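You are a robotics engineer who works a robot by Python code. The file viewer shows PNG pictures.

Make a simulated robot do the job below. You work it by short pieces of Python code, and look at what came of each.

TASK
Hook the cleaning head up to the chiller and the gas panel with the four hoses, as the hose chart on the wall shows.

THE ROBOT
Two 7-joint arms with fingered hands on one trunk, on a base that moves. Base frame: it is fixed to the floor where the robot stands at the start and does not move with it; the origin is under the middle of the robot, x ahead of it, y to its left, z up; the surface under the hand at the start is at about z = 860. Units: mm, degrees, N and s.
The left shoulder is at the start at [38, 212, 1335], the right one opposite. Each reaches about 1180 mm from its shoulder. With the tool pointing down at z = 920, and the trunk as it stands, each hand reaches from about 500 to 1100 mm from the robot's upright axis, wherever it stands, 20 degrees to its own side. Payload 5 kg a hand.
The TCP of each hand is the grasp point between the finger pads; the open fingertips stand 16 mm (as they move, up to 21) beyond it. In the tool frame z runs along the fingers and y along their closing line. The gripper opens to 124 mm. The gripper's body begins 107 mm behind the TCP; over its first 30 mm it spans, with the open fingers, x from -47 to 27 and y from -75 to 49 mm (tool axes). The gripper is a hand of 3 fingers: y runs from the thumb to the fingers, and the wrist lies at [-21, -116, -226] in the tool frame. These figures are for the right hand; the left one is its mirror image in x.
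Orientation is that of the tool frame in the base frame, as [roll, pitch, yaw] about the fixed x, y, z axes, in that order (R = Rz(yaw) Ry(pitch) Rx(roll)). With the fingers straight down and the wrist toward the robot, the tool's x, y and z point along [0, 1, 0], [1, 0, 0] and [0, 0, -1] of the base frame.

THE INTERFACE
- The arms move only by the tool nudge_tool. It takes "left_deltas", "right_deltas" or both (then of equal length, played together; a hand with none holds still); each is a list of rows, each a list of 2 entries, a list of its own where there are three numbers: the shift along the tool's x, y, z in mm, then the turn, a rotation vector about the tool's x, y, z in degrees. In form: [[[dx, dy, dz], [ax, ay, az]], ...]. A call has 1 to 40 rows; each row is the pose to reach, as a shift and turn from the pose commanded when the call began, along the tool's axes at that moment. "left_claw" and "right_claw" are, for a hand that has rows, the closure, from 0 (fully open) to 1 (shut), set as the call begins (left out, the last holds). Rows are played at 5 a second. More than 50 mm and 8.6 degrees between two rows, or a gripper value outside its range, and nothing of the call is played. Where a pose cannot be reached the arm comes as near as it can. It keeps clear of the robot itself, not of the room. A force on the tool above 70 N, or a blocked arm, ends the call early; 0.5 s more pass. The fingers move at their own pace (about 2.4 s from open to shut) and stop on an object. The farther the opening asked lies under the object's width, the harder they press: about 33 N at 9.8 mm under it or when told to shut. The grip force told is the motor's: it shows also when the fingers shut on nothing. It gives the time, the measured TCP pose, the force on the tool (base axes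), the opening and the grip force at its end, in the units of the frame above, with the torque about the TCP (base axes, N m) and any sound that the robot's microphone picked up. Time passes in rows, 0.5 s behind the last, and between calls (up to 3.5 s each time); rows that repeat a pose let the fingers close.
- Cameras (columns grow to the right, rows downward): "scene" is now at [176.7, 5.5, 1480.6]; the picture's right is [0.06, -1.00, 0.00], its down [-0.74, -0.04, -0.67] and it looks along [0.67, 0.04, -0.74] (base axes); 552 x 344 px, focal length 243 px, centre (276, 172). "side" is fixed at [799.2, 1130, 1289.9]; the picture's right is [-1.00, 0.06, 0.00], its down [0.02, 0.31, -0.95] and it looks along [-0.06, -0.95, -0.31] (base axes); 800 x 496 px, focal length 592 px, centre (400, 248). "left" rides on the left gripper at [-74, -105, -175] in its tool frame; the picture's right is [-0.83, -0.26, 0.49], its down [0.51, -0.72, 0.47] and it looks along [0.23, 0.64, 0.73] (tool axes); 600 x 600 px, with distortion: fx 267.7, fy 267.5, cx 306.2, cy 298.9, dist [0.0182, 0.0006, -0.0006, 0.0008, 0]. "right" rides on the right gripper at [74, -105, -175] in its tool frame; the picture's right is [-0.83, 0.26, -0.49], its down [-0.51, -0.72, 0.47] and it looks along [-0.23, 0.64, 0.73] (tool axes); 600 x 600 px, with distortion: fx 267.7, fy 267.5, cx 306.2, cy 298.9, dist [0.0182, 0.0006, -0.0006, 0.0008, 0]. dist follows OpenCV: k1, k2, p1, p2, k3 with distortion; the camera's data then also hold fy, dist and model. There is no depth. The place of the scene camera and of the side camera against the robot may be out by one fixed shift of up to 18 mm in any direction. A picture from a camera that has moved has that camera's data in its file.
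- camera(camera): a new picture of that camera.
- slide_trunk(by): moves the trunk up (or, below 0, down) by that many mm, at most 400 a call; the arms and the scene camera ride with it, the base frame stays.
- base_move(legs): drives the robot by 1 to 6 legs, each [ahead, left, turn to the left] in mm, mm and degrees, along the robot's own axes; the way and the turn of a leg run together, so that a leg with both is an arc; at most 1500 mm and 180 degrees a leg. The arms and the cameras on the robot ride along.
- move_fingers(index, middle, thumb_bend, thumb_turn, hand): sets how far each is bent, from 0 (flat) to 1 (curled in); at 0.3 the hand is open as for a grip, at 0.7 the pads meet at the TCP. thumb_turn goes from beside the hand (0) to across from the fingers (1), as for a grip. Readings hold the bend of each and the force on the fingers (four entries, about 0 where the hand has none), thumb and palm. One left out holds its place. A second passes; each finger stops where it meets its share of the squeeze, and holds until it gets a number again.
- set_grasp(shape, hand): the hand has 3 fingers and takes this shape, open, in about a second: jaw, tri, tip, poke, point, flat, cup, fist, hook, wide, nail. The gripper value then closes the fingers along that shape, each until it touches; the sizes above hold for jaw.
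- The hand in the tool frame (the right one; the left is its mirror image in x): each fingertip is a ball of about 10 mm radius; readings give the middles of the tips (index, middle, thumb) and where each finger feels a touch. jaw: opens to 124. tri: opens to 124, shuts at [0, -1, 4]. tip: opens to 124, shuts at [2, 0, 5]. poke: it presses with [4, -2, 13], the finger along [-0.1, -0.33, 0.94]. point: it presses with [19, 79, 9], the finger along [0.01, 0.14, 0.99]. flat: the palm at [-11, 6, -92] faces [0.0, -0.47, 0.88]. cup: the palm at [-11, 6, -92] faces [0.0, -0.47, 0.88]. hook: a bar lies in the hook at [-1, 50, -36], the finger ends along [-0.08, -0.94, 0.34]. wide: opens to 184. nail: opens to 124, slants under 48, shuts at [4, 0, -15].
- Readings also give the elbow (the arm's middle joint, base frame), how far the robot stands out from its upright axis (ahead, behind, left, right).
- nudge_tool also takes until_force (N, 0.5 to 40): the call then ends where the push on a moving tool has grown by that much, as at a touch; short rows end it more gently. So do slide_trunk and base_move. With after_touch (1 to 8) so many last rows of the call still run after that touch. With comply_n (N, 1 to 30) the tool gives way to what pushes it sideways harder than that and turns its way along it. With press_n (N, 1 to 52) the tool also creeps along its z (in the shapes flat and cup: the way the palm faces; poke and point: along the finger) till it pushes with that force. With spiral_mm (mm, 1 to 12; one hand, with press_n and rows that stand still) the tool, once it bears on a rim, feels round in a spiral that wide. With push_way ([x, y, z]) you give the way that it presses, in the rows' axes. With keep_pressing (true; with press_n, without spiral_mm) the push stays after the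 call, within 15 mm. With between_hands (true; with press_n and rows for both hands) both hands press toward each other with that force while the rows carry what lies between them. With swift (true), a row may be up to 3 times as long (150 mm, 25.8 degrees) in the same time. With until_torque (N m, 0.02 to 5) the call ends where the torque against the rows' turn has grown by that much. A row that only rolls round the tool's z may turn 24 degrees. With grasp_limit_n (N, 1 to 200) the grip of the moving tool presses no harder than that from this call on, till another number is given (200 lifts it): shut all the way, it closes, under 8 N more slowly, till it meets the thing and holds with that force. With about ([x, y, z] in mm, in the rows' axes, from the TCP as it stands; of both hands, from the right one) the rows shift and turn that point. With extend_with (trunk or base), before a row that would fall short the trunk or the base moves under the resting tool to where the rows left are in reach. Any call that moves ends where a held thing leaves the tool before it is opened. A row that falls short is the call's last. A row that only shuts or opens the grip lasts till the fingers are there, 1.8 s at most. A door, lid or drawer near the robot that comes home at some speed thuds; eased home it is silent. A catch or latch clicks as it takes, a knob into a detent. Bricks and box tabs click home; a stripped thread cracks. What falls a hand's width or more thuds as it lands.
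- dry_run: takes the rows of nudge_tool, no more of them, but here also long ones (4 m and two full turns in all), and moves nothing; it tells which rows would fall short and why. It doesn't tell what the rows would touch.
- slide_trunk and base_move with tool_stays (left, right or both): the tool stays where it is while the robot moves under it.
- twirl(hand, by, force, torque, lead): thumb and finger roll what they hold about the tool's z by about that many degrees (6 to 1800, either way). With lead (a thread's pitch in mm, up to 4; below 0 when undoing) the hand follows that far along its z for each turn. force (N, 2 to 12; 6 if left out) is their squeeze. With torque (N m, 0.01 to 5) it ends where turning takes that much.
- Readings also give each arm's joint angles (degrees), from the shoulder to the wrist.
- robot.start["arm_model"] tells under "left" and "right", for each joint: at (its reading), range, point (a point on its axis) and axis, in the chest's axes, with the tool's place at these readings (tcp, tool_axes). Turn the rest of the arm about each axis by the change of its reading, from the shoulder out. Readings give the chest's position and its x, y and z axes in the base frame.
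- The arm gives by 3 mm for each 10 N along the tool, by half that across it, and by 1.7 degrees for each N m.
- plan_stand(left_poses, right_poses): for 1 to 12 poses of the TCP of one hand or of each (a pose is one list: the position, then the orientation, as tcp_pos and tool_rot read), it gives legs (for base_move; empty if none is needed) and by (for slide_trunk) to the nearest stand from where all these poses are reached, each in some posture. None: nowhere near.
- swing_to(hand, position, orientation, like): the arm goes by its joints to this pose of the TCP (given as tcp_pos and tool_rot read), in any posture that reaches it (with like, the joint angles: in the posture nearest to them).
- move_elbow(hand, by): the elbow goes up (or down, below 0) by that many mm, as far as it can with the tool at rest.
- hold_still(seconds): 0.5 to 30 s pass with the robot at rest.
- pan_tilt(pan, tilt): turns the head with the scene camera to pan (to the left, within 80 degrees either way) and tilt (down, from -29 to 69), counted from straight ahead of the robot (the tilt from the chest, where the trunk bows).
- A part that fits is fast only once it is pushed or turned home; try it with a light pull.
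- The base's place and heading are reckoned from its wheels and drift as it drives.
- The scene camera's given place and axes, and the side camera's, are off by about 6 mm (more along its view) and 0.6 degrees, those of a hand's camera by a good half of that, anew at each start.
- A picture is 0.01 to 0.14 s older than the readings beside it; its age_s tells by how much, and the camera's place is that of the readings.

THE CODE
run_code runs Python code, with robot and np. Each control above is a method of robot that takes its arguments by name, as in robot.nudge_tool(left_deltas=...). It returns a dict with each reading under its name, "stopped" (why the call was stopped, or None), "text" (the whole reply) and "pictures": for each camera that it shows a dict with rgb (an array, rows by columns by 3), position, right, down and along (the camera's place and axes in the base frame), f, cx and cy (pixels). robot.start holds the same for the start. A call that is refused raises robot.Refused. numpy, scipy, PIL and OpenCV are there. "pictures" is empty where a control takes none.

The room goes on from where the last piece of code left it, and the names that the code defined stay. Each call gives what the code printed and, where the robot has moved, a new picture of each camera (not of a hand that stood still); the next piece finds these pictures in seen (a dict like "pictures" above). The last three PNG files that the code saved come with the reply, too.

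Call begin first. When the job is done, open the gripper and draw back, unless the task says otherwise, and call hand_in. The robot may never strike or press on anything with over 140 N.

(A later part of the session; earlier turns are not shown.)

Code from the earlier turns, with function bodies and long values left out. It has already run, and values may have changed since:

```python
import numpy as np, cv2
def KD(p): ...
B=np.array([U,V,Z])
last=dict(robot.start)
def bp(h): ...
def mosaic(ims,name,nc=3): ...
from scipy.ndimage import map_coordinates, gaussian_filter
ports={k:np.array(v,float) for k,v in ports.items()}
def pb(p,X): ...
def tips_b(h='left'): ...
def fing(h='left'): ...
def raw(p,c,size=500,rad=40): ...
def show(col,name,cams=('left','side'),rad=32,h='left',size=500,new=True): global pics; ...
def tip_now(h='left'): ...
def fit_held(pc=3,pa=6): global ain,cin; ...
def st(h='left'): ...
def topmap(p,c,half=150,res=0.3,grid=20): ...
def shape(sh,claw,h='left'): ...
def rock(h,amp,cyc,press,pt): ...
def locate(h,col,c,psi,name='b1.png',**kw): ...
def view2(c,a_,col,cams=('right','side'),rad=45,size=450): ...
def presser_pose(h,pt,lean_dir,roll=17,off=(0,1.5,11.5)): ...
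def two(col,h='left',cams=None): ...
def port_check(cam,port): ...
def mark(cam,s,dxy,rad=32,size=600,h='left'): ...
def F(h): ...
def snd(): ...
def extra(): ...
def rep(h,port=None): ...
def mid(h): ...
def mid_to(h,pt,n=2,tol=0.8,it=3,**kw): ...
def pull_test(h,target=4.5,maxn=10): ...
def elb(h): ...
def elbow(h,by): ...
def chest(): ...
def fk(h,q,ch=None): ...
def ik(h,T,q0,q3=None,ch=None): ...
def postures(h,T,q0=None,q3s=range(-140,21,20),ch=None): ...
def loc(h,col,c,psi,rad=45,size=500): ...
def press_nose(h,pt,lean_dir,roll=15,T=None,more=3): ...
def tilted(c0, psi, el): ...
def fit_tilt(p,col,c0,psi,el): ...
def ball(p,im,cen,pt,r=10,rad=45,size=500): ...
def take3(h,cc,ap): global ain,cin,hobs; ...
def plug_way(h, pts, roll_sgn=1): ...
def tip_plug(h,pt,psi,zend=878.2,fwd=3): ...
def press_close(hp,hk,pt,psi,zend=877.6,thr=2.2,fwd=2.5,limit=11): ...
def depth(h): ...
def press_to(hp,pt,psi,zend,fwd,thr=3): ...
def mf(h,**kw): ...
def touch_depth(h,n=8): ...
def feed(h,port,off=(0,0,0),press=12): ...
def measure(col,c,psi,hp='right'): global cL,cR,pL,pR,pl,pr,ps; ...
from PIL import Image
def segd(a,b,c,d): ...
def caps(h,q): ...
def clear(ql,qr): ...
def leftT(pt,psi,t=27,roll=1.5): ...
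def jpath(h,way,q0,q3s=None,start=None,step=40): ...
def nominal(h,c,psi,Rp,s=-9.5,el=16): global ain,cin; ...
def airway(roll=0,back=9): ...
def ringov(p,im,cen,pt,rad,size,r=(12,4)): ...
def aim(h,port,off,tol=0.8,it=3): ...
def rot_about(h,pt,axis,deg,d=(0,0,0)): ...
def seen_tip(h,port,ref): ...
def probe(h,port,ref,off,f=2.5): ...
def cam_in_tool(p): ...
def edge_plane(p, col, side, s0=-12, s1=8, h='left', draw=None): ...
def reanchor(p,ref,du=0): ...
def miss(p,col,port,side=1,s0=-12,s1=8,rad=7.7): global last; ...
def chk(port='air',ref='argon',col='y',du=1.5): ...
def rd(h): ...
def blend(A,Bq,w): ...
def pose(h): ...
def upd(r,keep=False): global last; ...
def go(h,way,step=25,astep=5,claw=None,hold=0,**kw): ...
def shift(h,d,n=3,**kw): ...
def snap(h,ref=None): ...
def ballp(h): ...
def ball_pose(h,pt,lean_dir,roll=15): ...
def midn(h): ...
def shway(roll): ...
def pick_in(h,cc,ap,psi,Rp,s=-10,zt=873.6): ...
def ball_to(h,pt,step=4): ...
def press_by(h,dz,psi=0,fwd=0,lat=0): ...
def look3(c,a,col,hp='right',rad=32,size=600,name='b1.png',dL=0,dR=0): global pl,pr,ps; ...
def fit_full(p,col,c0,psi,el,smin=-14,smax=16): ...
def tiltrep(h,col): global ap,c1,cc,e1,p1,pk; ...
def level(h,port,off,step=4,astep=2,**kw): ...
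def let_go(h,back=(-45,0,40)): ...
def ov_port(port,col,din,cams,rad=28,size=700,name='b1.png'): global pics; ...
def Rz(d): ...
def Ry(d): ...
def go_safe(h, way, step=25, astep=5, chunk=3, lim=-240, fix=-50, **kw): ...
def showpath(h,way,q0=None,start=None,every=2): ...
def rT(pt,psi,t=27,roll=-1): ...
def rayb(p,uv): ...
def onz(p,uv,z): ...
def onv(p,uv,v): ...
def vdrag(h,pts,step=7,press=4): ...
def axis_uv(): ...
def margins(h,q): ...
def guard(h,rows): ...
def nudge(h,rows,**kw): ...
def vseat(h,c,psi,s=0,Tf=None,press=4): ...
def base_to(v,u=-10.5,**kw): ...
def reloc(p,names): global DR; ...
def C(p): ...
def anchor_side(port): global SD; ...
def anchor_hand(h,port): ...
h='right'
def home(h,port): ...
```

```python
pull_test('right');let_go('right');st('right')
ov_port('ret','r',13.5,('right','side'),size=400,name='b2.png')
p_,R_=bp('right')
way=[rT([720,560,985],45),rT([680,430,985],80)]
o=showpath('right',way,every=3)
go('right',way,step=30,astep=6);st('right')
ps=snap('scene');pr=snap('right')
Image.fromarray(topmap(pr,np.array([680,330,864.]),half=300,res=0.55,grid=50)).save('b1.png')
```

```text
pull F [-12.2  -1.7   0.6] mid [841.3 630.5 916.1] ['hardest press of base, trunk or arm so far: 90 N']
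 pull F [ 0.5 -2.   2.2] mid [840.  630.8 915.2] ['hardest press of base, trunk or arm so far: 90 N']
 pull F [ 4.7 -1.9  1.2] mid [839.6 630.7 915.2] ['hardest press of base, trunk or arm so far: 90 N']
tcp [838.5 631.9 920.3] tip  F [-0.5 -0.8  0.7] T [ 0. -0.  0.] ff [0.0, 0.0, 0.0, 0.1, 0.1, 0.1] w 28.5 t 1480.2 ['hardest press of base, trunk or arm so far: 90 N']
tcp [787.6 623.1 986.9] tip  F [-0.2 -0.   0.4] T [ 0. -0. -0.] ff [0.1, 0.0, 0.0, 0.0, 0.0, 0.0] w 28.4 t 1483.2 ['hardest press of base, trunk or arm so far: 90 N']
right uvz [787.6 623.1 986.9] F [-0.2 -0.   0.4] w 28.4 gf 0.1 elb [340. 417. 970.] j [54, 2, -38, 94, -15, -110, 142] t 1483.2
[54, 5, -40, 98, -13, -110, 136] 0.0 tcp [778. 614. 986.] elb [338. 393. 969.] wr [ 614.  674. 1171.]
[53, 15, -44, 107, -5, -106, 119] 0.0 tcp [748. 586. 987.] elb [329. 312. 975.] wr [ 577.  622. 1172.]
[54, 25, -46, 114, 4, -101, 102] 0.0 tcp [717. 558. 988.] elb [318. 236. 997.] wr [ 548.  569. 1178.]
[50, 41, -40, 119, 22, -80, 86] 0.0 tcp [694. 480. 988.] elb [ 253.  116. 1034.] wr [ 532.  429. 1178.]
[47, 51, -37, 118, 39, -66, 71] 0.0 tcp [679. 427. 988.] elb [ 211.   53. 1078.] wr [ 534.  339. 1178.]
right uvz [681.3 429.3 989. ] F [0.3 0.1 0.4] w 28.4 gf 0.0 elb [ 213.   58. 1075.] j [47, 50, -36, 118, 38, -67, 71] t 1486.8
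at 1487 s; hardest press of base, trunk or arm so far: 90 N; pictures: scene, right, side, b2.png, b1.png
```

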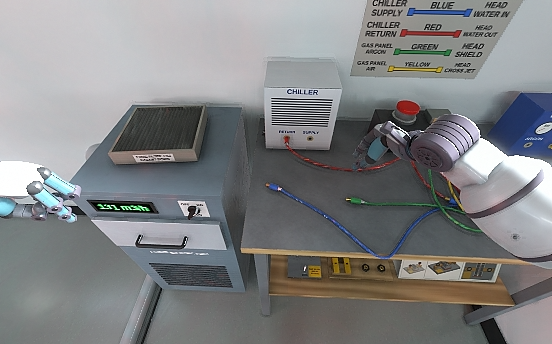

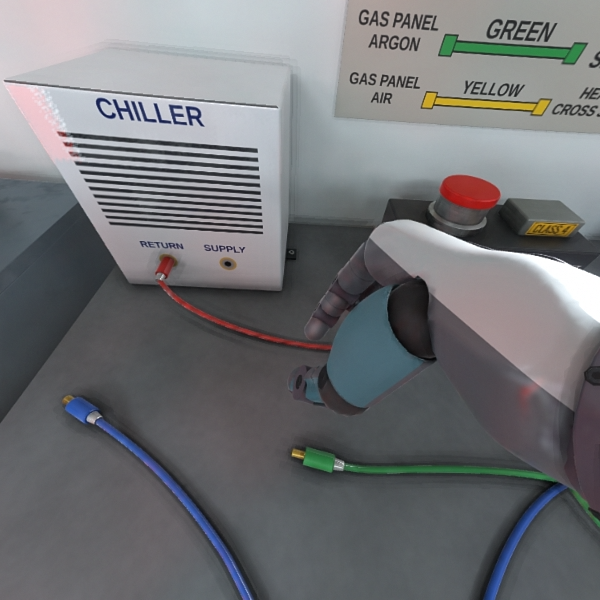

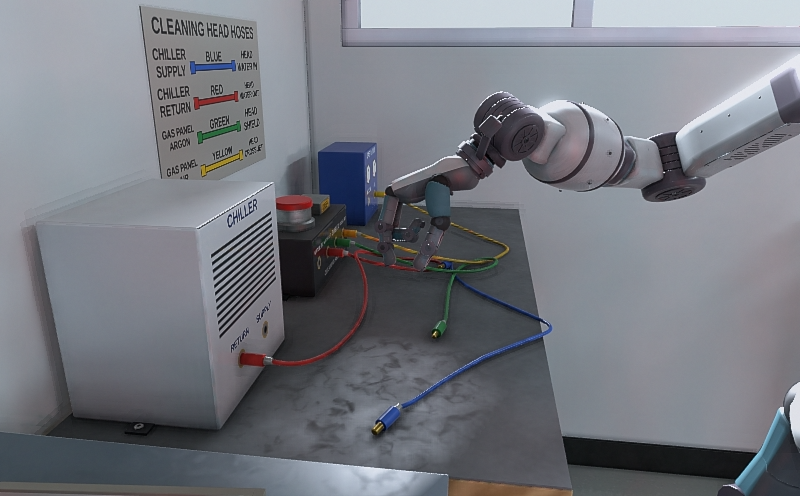

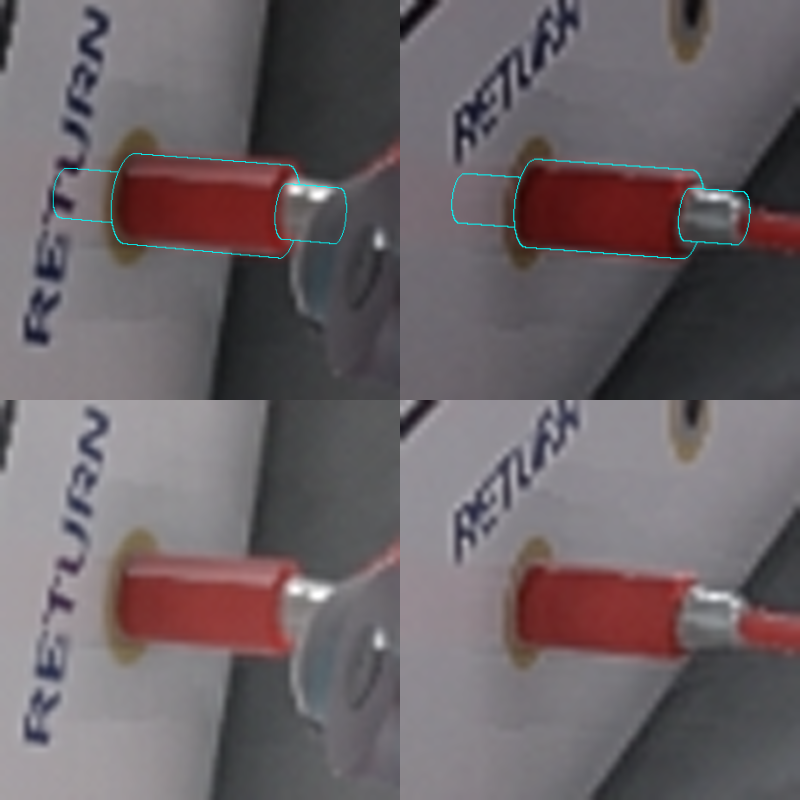

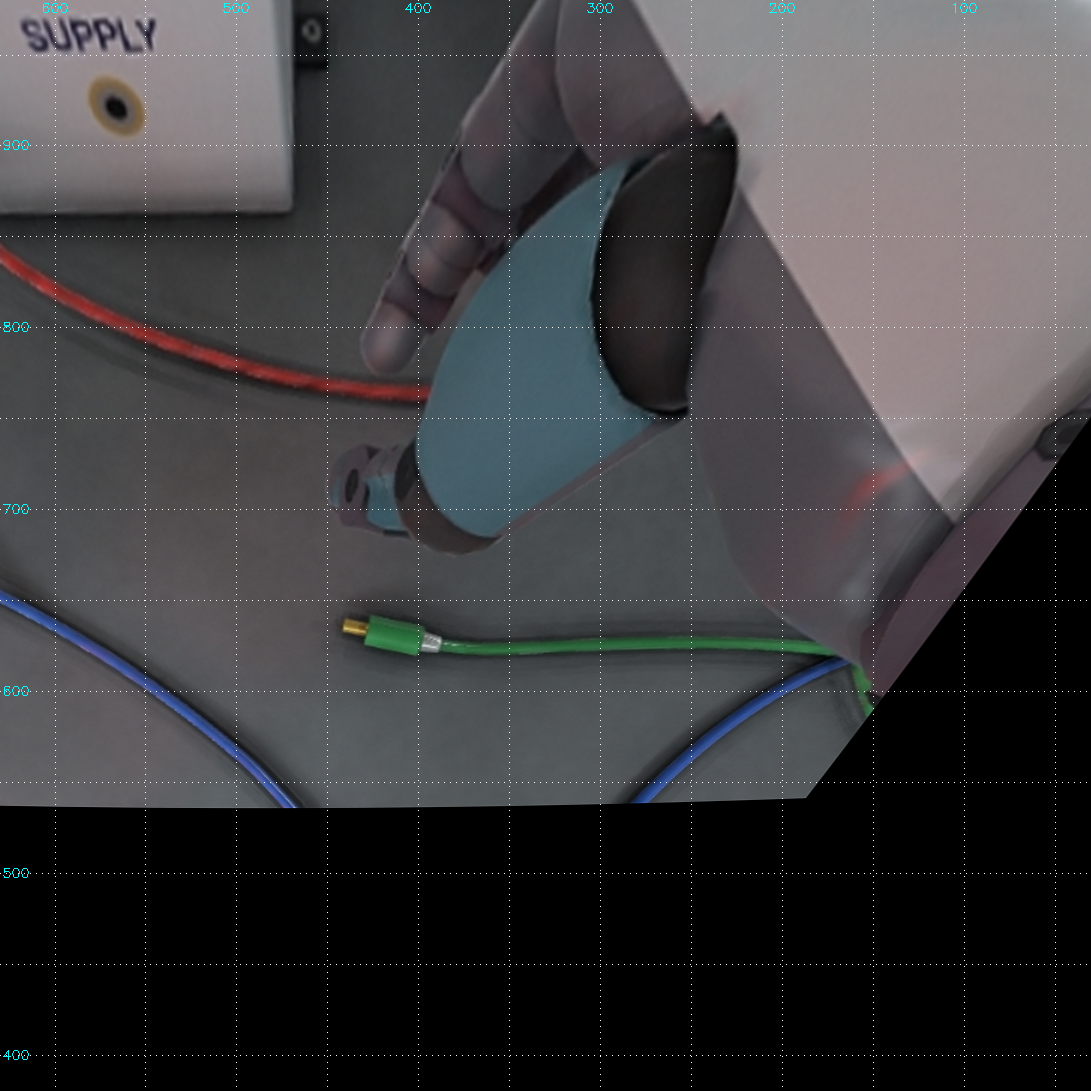

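```python
elbow('right',-130)
base_to(400,u=-11)
pr=snap('right');SD=np.zeros(3);reloc(pr,('sup','win'))
go('right',[rT([620,40,990],90)],step=30);st('right')
pr=snap('right');ps=snap('scene');pS=snap('side')
Image.fromarray(topmap(pr,np.array([680,200,866.]),half=240,res=0.45,grid=50)).save('b1.png')
Image.fromarray(cv2.resize(pS['rgb'][200:350,300:540],None,fx=5,fy=5,interpolation=cv2.INTER_CUBIC)).save('b2.png')
```

```text
right uvz [681.5 430.  989.4] F [-0.9  0.   0.4] w 28.4 gf 0.1 elb [193. 191. 944.] j [35, 28, -11, 118, 31, -81, 49] t 1488.5
leg [  -2. -228.    0.] None [-15.  403.7] [63.7, 398.9, -12.0] ['hardest press of base, trunk or arm so far: 90 N']
left uvz [ 419.2  844.8 1056.8] F [ 0.3 -0.5 -0.3] w 0.0 gf 0.0 elb [ -27. 1088. 1370.] j [80, 103, -80, 117, 143, -54, -83] t 1491.3
right uvz [674.5 207.1 991. ] F [-0.3 -0.1  0. ] w 28.4 gf 0.0 elb [187. -34. 945.] j [35, 28, -11, 118, 31, -81, 49] t 1491.3
sup [-0.1 -4.6  0. ] 0.89
win [-0.4 -5.4  0. ] 0.9
right uvz [619.9  34.4 992.1] F [ 1.   0.2 -0.5] w 28.4 gf 0.0 elb [  96. -139.  994.] j [23, 43, 6, 114, 59, -74, 27] t 1493.1
at 1493 s; hardest press of base, trunk or arm so far: 90 N; pictures: scene, right, left, side, b1.png, b2.png
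```

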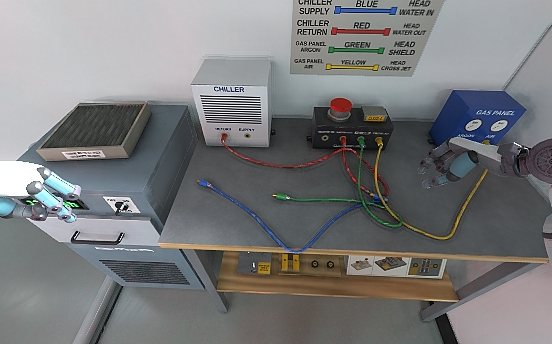

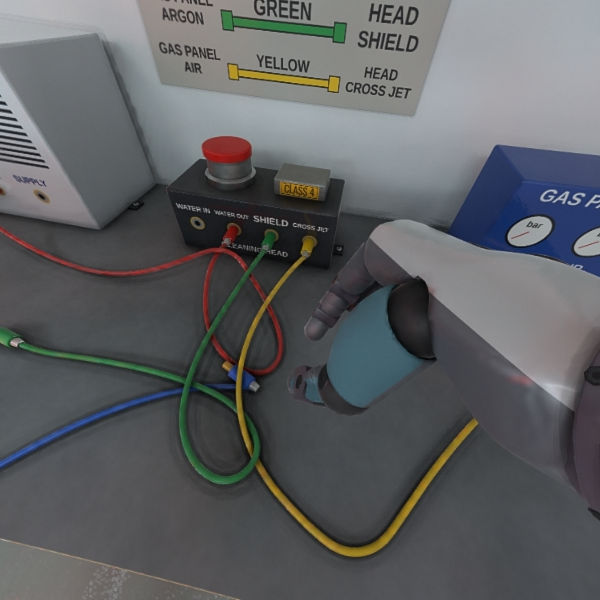

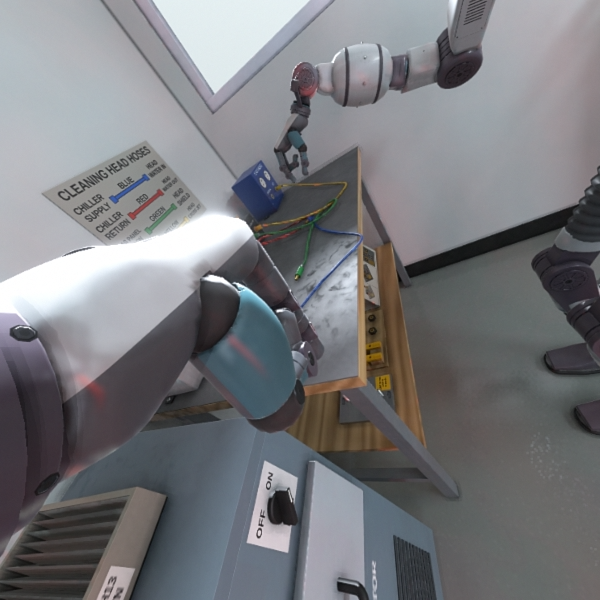

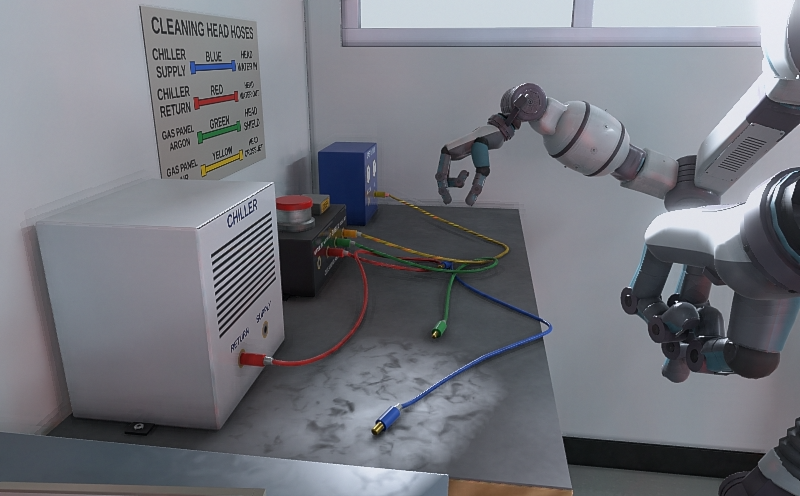

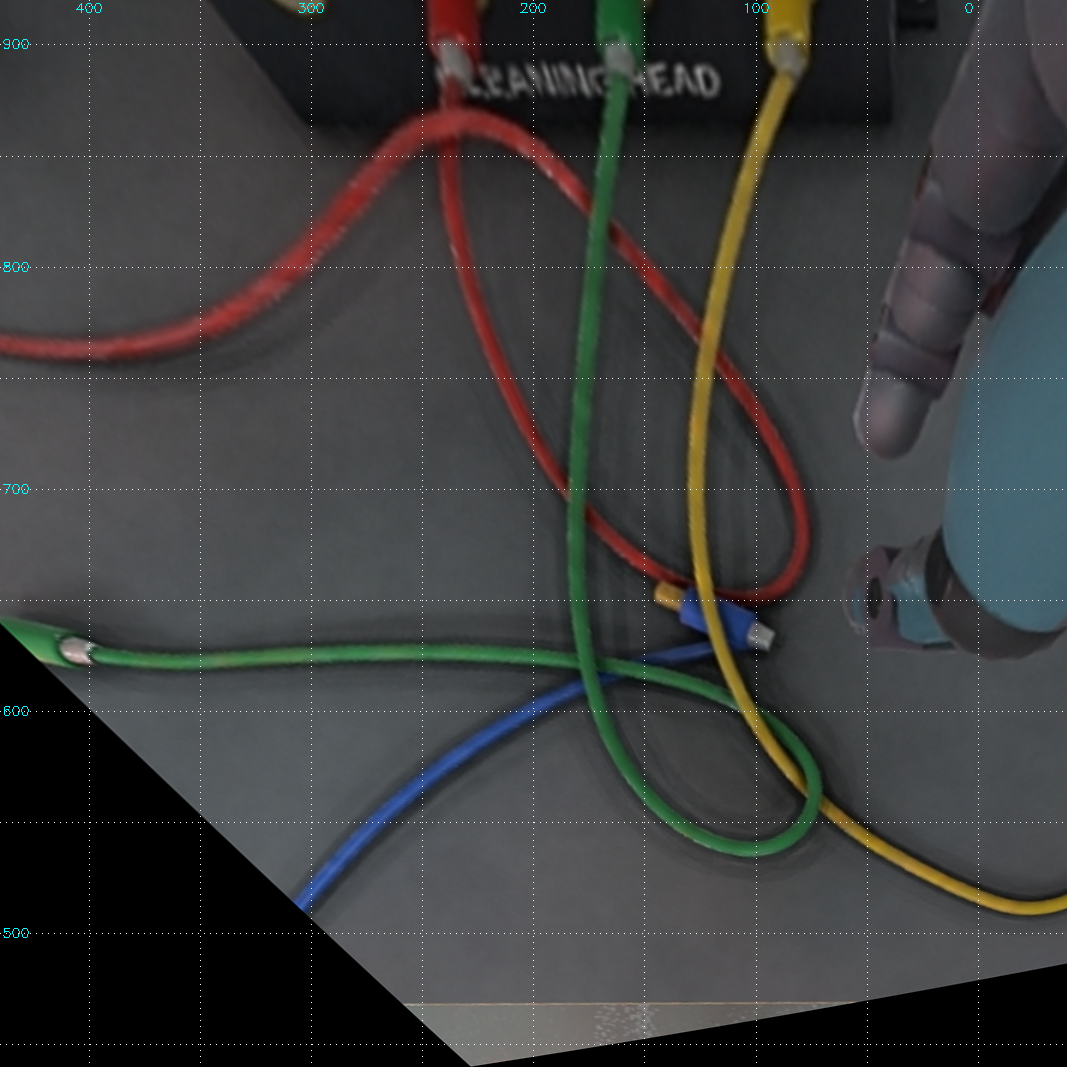

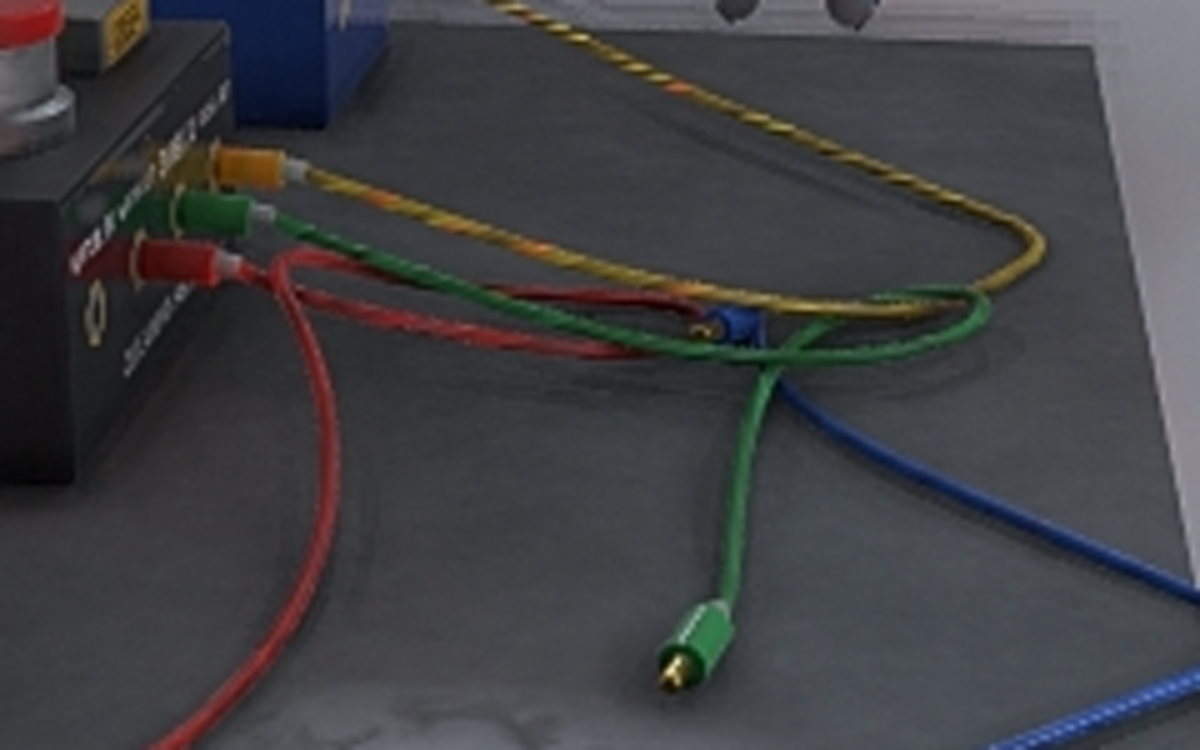

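```python
def colscore(p,col):
    im=p['rgb'].astype(float);r,g,b=im[...,0],im[...,1],im[...,2]
    return {'g':g-np.maximum(r,b),'r':r-np.maximum(g,b),'b':b-np.maximum(r,g),'y':np.minimum(r,g)-b}[col]
def hose_z(p0,others,col,pt,zs=np.arange(860,930,1.0)):
    o=B@np.array(C(p0)['position']);d=np.array(pt,float)-o;P=np.array([o+d*(z-o[2])/d[2] for z in zs]);out=[]
    for q in others:
        s=map_coordinates(colscore(q,col),pb(C(q),P).T[::-1],order=1);i=s.argmax();m=(s>0.6*s.max())&(abs(zs-zs[i])<10);zz=(zs[m]*s[m]).sum()/s[m].sum()
        out.append(((o+d*(zz-o[2])/d[2]).round(1).tolist(),round(s.max())))
    return out
anchor_side('win');pS=snap('side')
for pt in [(600,170,866),(565,156,866),(545,130,866),(538,100,866),(548,80,866),(570,74,866)]:
    print(pt,hose_z(pr,[pS,ps],'g',pt,np.arange(860,895,0.5)))
for pt in [(800,300,866),(830,280,866),(865,235,866)]:
    print(pt,hose_z(pr,[pS,ps],'r',pt))
```

```text
side anchor [-0.   0.1 -0.4] 0.46
(600, 170, 866) [([597.9, 166.7, 873.5], 21), ([595.5, 163.0, 881.7], 32)]
(565, 156, 866) [([563.3, 152.2, 875.5], 19), ([562.5, 150.3, 880.2], 31)]
(545, 130, 866) [([543.8, 126.5, 876.9], 34), ([544.1, 127.5, 873.7], 38)]
(538, 100, 866) [([537.5, 98.7, 871.7], 20), ([538.0, 100.1, 865.5], 36)]
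(548, 80, 866) [([548.7, 80.9, 860.4], 18), ([545.1, 76.2, 889.9], 24)]
(570, 74, 866) [([569.5, 73.6, 868.7], 17), ([568.6, 72.9, 873.5], 18)]
(800, 300, 866) [([756.0, 258.9, 914.0], 74), ([766.0, 268.3, 903.0], 87)]
(830, 280, 866) [([790.5, 249.0, 905.0], 58), ([774.3, 236.4, 921.0], 59)]
(865, 235, 866) [([811.5, 204.0, 913.6], 68), ([808.2, 202.1, 916.6], 60)]
at 1493 s; hardest press of base, trunk or arm so far: 90 N; pictures: none, as the robot has not moved
```

```python
h='right';P=np.array([541,117,875.]);ph=75
way=[rT([P[0],P[1]-5,915],ph)]
o=showpath(h,way,every=3)
go(h,way,step=25,claw=0.86,hold=1);st(h)
go(h,[rT([P[0],P[1],882],ph)],step=6,hold=1)
go(h,[rT([P[0],P[1],874.6],ph)],step=2,hold=1,until_force=3);fing(h);print(tips_b(h)[[0,2]],F(h))
pr=snap('right');pS=snap('side')
mosaic([ball(p,raw(p,P,600,40),P,P,3,40,600) for p in (pr,pS)],'b1.png',2)
```

```text
[19, 41, 7, 119, 53, -73, 32] 0.0 tcp [601.  53. 973.] elb [  71. -125.  976.] wr [ 466.  -51. 1163.]
[8, 31, 6, 130, 33, -73, 45] 0.0 tcp [540. 109. 918.] elb [ -5. -62. 926.] wr [ 388.   34. 1108.]
[8, 31, 6, 130, 33, -73, 45] 0.0 tcp [540. 109. 918.] elb [ -5. -62. 926.] wr [ 388.   34. 1108.]
right uvz [538.  109.9 919.6] F [-0.4  0.1 -0.1] w 19.1 gf 0.0 elb [ -7. -63. 929.] j [8, 32, 6, 130, 32, -73, 46] t 1494.9
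tips [[2.7, 17.7, 4.8], [-12.5, -5.2, -56.9], [-0.4, -20.1, 2.9]] ff [0.1, 0.0, 0.1, 0.0, 3.0, 0.0] w 19.3 gf 0.0 ['right_touch: [-, -, [-7.7, -22.0, 14.9]]']
[[557.9 112.9 874.7]
 [521.1 122.2 874.5]] [-1.  -0.5  3.7]
at 1498 s; hardest press of base, trunk or arm so far: 90 N; pictures: scene, right, side, b1.png
```

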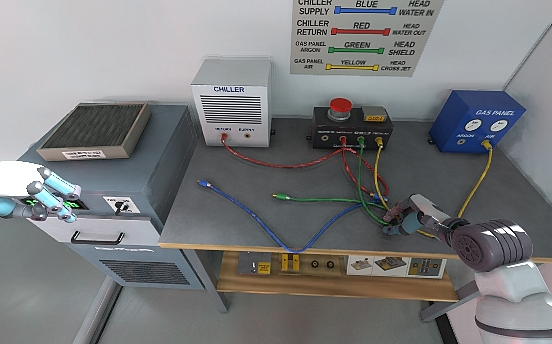

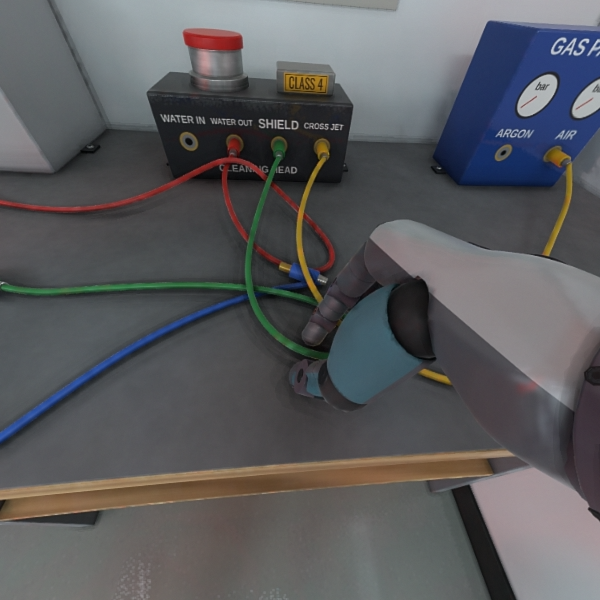

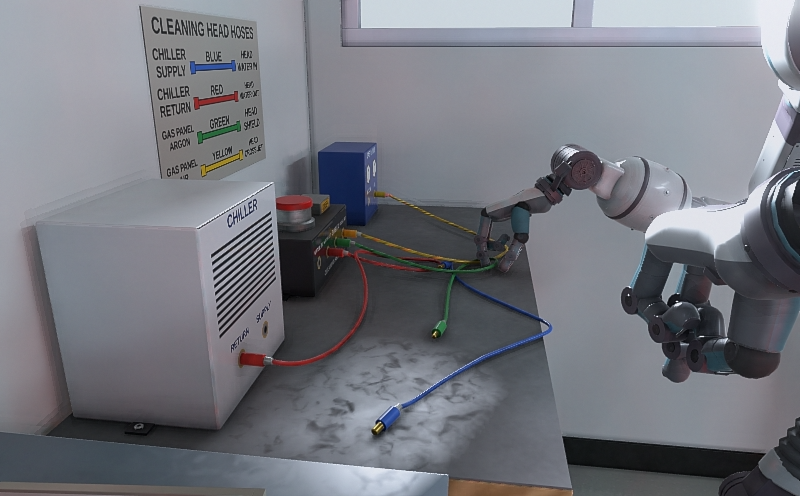

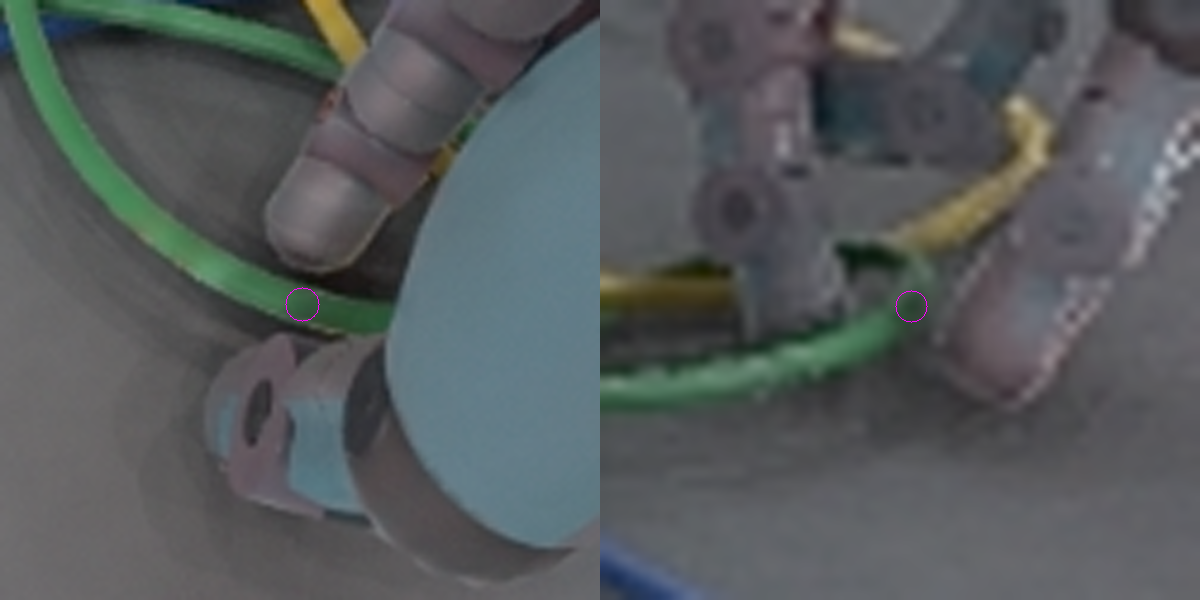

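```python
shift(h,[0,0,0],n=4,claw=1.0,grasp_limit_n=12);fing(h);print(tips_b(h)[[0,2]],F(h))
S=ports['shield']+[-40,0,0]
pts=[(np.array([560,90,905.]),75),(np.array([620,0,930.]),75),(np.array([690,-70,980.]),70),(np.array([750,-70,1080.]),65),(np.array([790,-45,1145.]),60)]
print([round(np.linalg.norm(p-S)) for p,_ in pts])
gway=[rT(p,q) for p,q in pts]
o=showpath(h,gway,every=2);print([margins(h,x[0]) for x in o[::3]])
pr=snap('right');pS=snap('side')
mosaic([raw(p,P,500,40) for p in (pr,pS)],'b1.png',2)
```

```text
tips [[3.4, 5.9, 5.6], [-12.8, -4.7, -67.7], [0.7, -13.8, 5.3]] ff [0.1, 0.0, 0.1, 0.1, 4.4, 0.0] w 0.0 gf 11.5 ['right_touch: [-, -, [-7.6, -18.4, 15.2]]']
[[547.  118.1 874.1]
 [527.6 122.3 872.9]] [ 0.5 -2.7  3.8]
[272, 251, 260, 279, 299]
[7, 32, 5, 126, 33, -69, 44] 0.0 tcp [549. 101. 893.] elb [ -9. -63. 928.] wr [ 397.   26. 1082.]
[11, 35, 8, 122, 38, -70, 42] 0.0 tcp [579.  57. 916.] elb [ 20. -88. 943.] wr [ 427.  -18. 1106.]
[16, 39, 9, 114, 45, -69, 37] 0.0 tcp [619.  -3. 933.] elb [  54. -113.  964.] wr [ 467.  -78. 1123.]
[24, 41, 9, 108, 46, -71, 37] 0.0 tcp [665. -49. 966.] elb [ 101. -127.  982.] wr [ 509. -116. 1156.]
[33, 42, 6, 103, 45, -75, 40] 0.0 tcp [ 708.  -73. 1016.] elb [ 154. -134. 1005.] wr [ 549. -130. 1206.]
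[43, 42, 2, 100, 42, -81, 44] 0.0 tcp [ 748.  -73. 1083.] elb [ 212. -133. 1034.] wr [ 585. -120. 1273.]
[51, 41, -2, 99, 38, -85, 48] 0.0 tcp [ 775.  -56. 1126.] elb [ 254. -122. 1052.] wr [ 609.  -94. 1316.]
[54, 40, -3, 98, 36, -87, 50] 0.0 tcp [ 788.  -47. 1148.] elb [ 275. -115. 1063.] wr [ 622.  -81. 1338.]
[{'hip': 258, 'wall': 242, 'bench': 128}, {'hip': 308, 'wall': 203, 'bench': 133}, {'hip': 343, 'wall': 178, 'bench': 144}, {'hip': 372, 'wall': 171, 'bench': 168}, {'hip': 390, 'wall': 183, 'bench': 170}]
at 1500 s; hardest press of base, trunk or arm so far: 90 N; pictures: scene, right, side, b1.png
```

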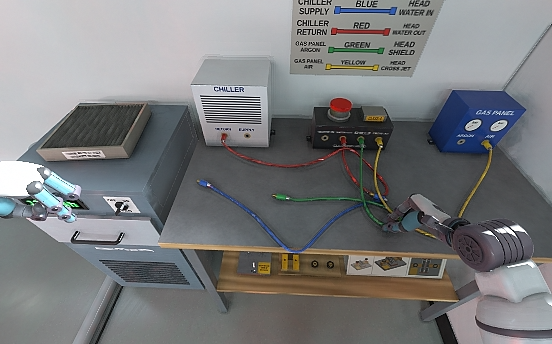

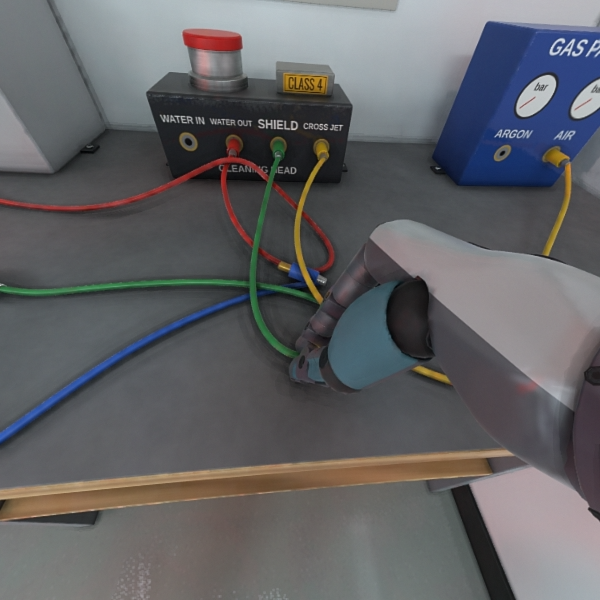

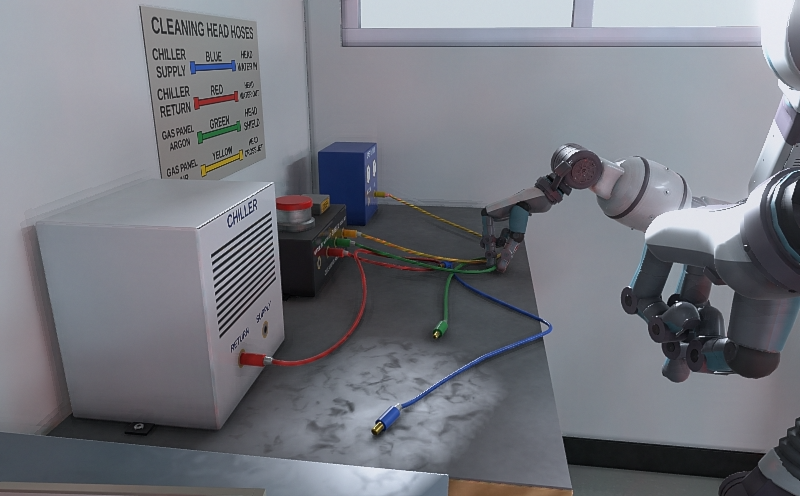

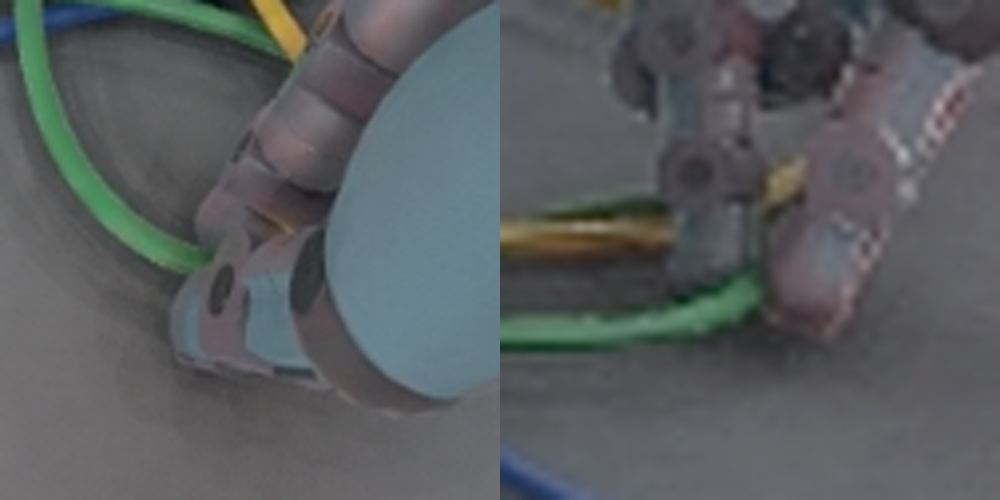

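```python
shift(h,[0,0,1.6],n=4,claw=1.0,grasp_limit_n=12,step=0.8);fing(h);print(tips_b(h)[[0,2]],F(h))
pr=snap('right');pS=snap('side')
mosaic([raw(p,P,500,40) for p in (pr,pS)],'b1.png',2)
```

```text
tips [[3.8, 6.7, 6.6], [-12.8, -1.9, -71.1], [0.5, -13.5, 5.6]] ff [0.1, 0.1, 0.0, 0.0, 2.6, 0.1] w 0.0 gf 12.5 ['right_touch: [-, -, [-7.1, -16.9, 17.5]]']
[[548.  118.7 875. ]
 [527.8 122.3 874.1]] [-0.5 -1.6  2.7]
at 1502 s; hardest press of base, trunk or arm so far: 90 N; pictures: scene, side, b1.png
```

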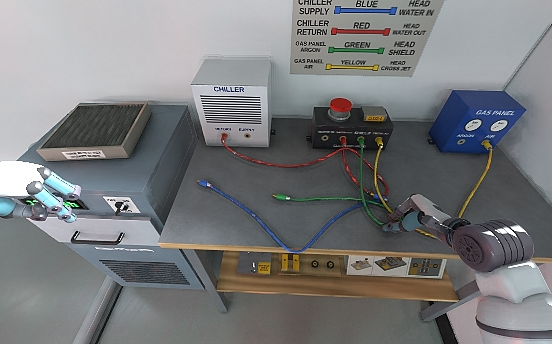

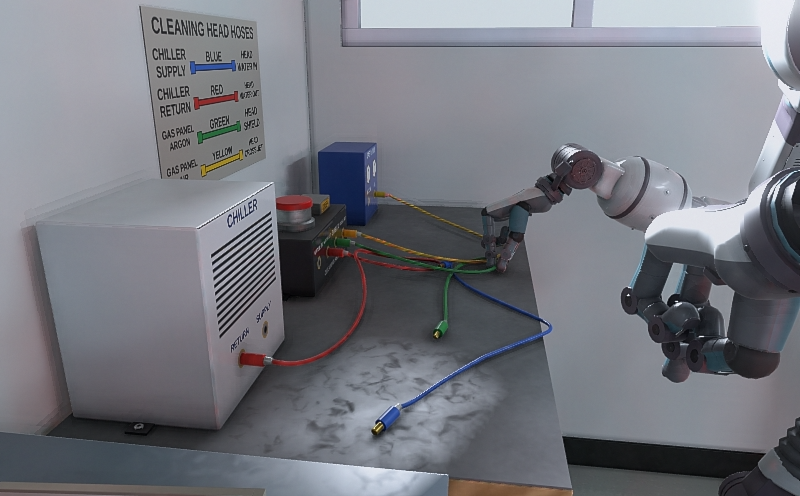

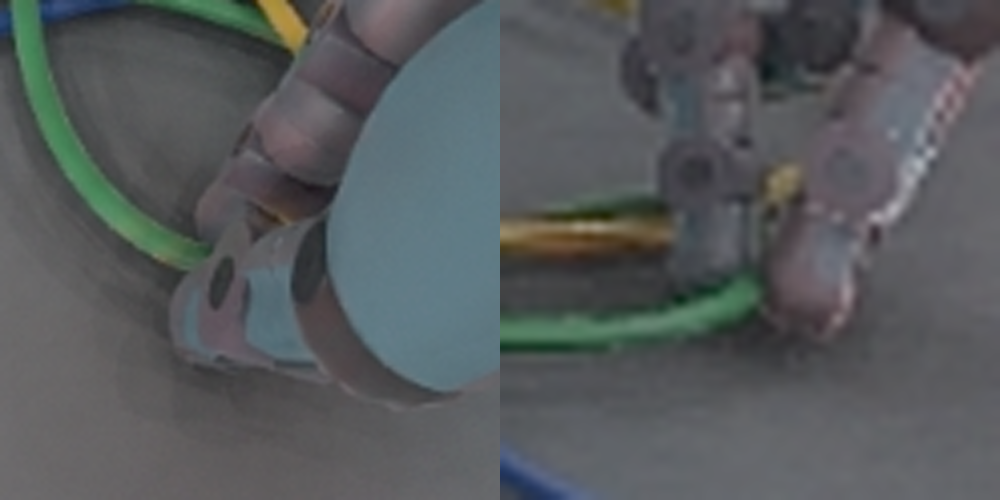

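```python
for i in range(3):
    shift(h,[0,0,1.3],n=2,step=0.7);fing(h);print(tips_b(h)[[0,2]],F(h))
    if last['right_finger forces'][0]>1.5: break
pr=snap('right');pS=snap('side')
mosaic([raw(p,P,500,40) for p in (pr,pS)],'b1.png',2)
```

```text
tips [[4.4, 7.8, 6.4], [-12.7, -2.5, -71.5], [0.5, -13.5, 5.6]] ff [0.0, 0.1, 0.0, 0.0, 0.3, 0.0] w 0.0 gf 5.7 ['right_touch: [-, -, [-8.4, -17.1, 17.3]]']
[[549.1 118.9 876.6]
 [527.7 122.4 875.3]] [-0.8 -1.2  0.5]
tips [[4.4, 7.8, 6.4], [-13.0, -3.1, -69.7], [0.5, -13.5, 5.6]] ff [0.0, 0.0, 0.1, 0.0, 0.0, 0.0] w 0.0 gf 5.3 []
[[549.  119.  877.7]
 [527.7 122.5 876.4]] [ 0.8 -0.   0.1]
tips [[4.4, 7.8, 6.4], [-13.0, -3.1, -69.7], [0.5, -13.5, 5.6]] ff [0.1, 0.0, 0.1, 0.0, 0.0, 0.1] w 0.0 gf 5.5 []
[[549.1 119.  879. ]
 [527.7 122.5 877.7]] [-0.3 -0.6 -0.4]
at 1504 s; hardest press of base, trunk or arm so far: 90 N; pictures: scene, right, side, b1.png
```

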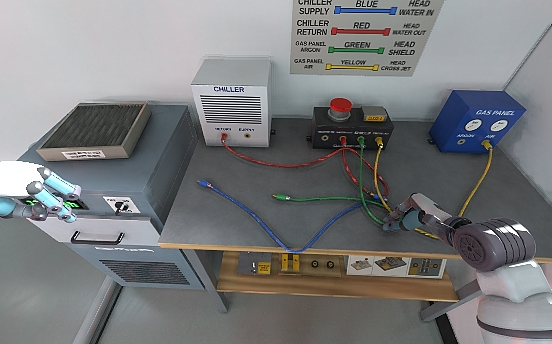

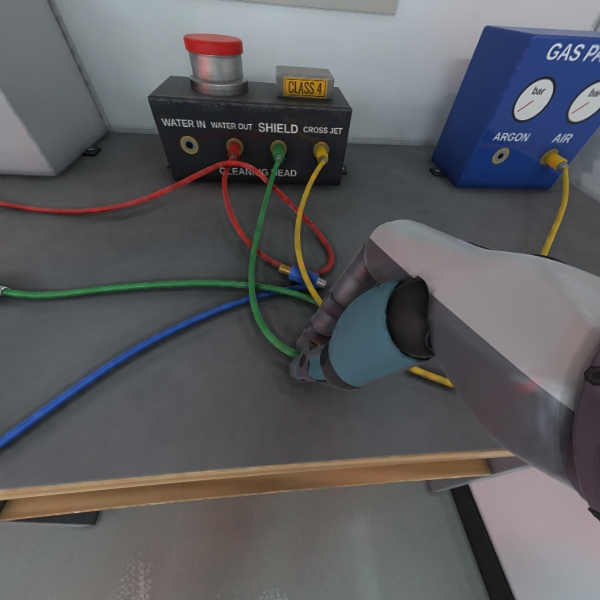

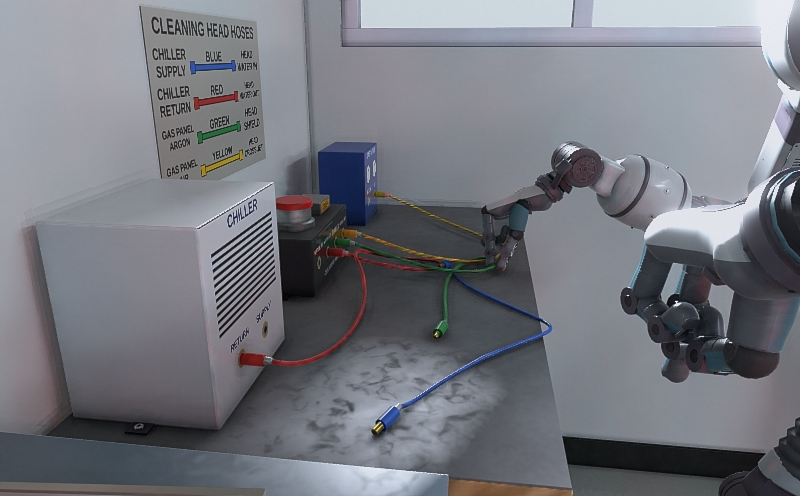

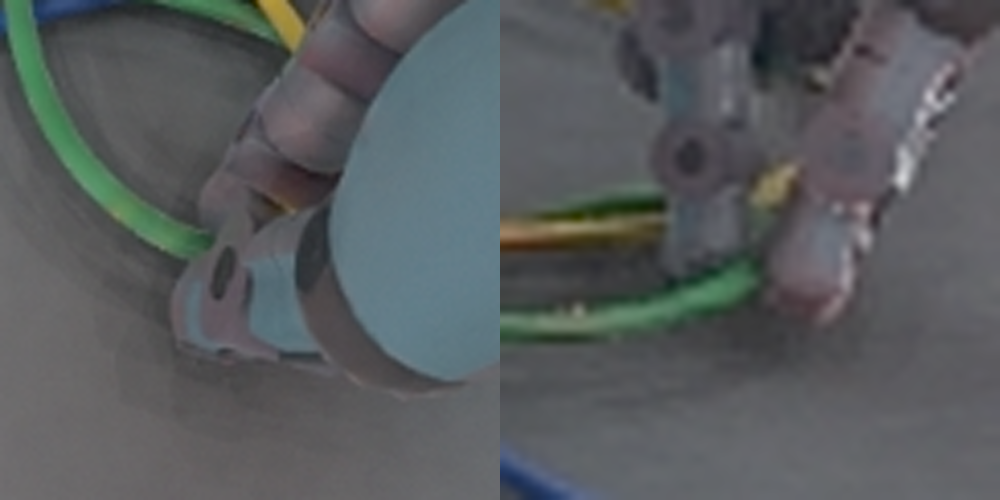

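```python
go(h,gway[:2],step=10,hold=1);st(h);fing(h)
pS=snap('side');ps=snap('scene')
mosaic([cv2.resize(pS['rgb'][170:350,300:540],(840,630),interpolation=cv2.INTER_CUBIC),cv2.resize(ps['rgb'][110:260,270:470],(840,630),interpolation=cv2.INTER_CUBIC)],'b1.png',2)
```

```text
right uvz [618.4  -2.2 933. ] F [-0.3  0.   0.3] w 0.0 gf 5.4 elb [  52. -114.  964.] j [16, 39, 9, 114, 45, -69, 37] t 1508.2
tips [[4.4, 7.8, 6.4], [-13.0, -3.1, -69.7], [0.9, -11.2, 6.7]] ff [0.1, 0.0, 0.1, 0.1, 0.0, 0.0] w 0.0 gf 5.4 []
at 1508 s; hardest press of base, trunk or arm so far: 90 N; pictures: scene, right, side, b1.png
```

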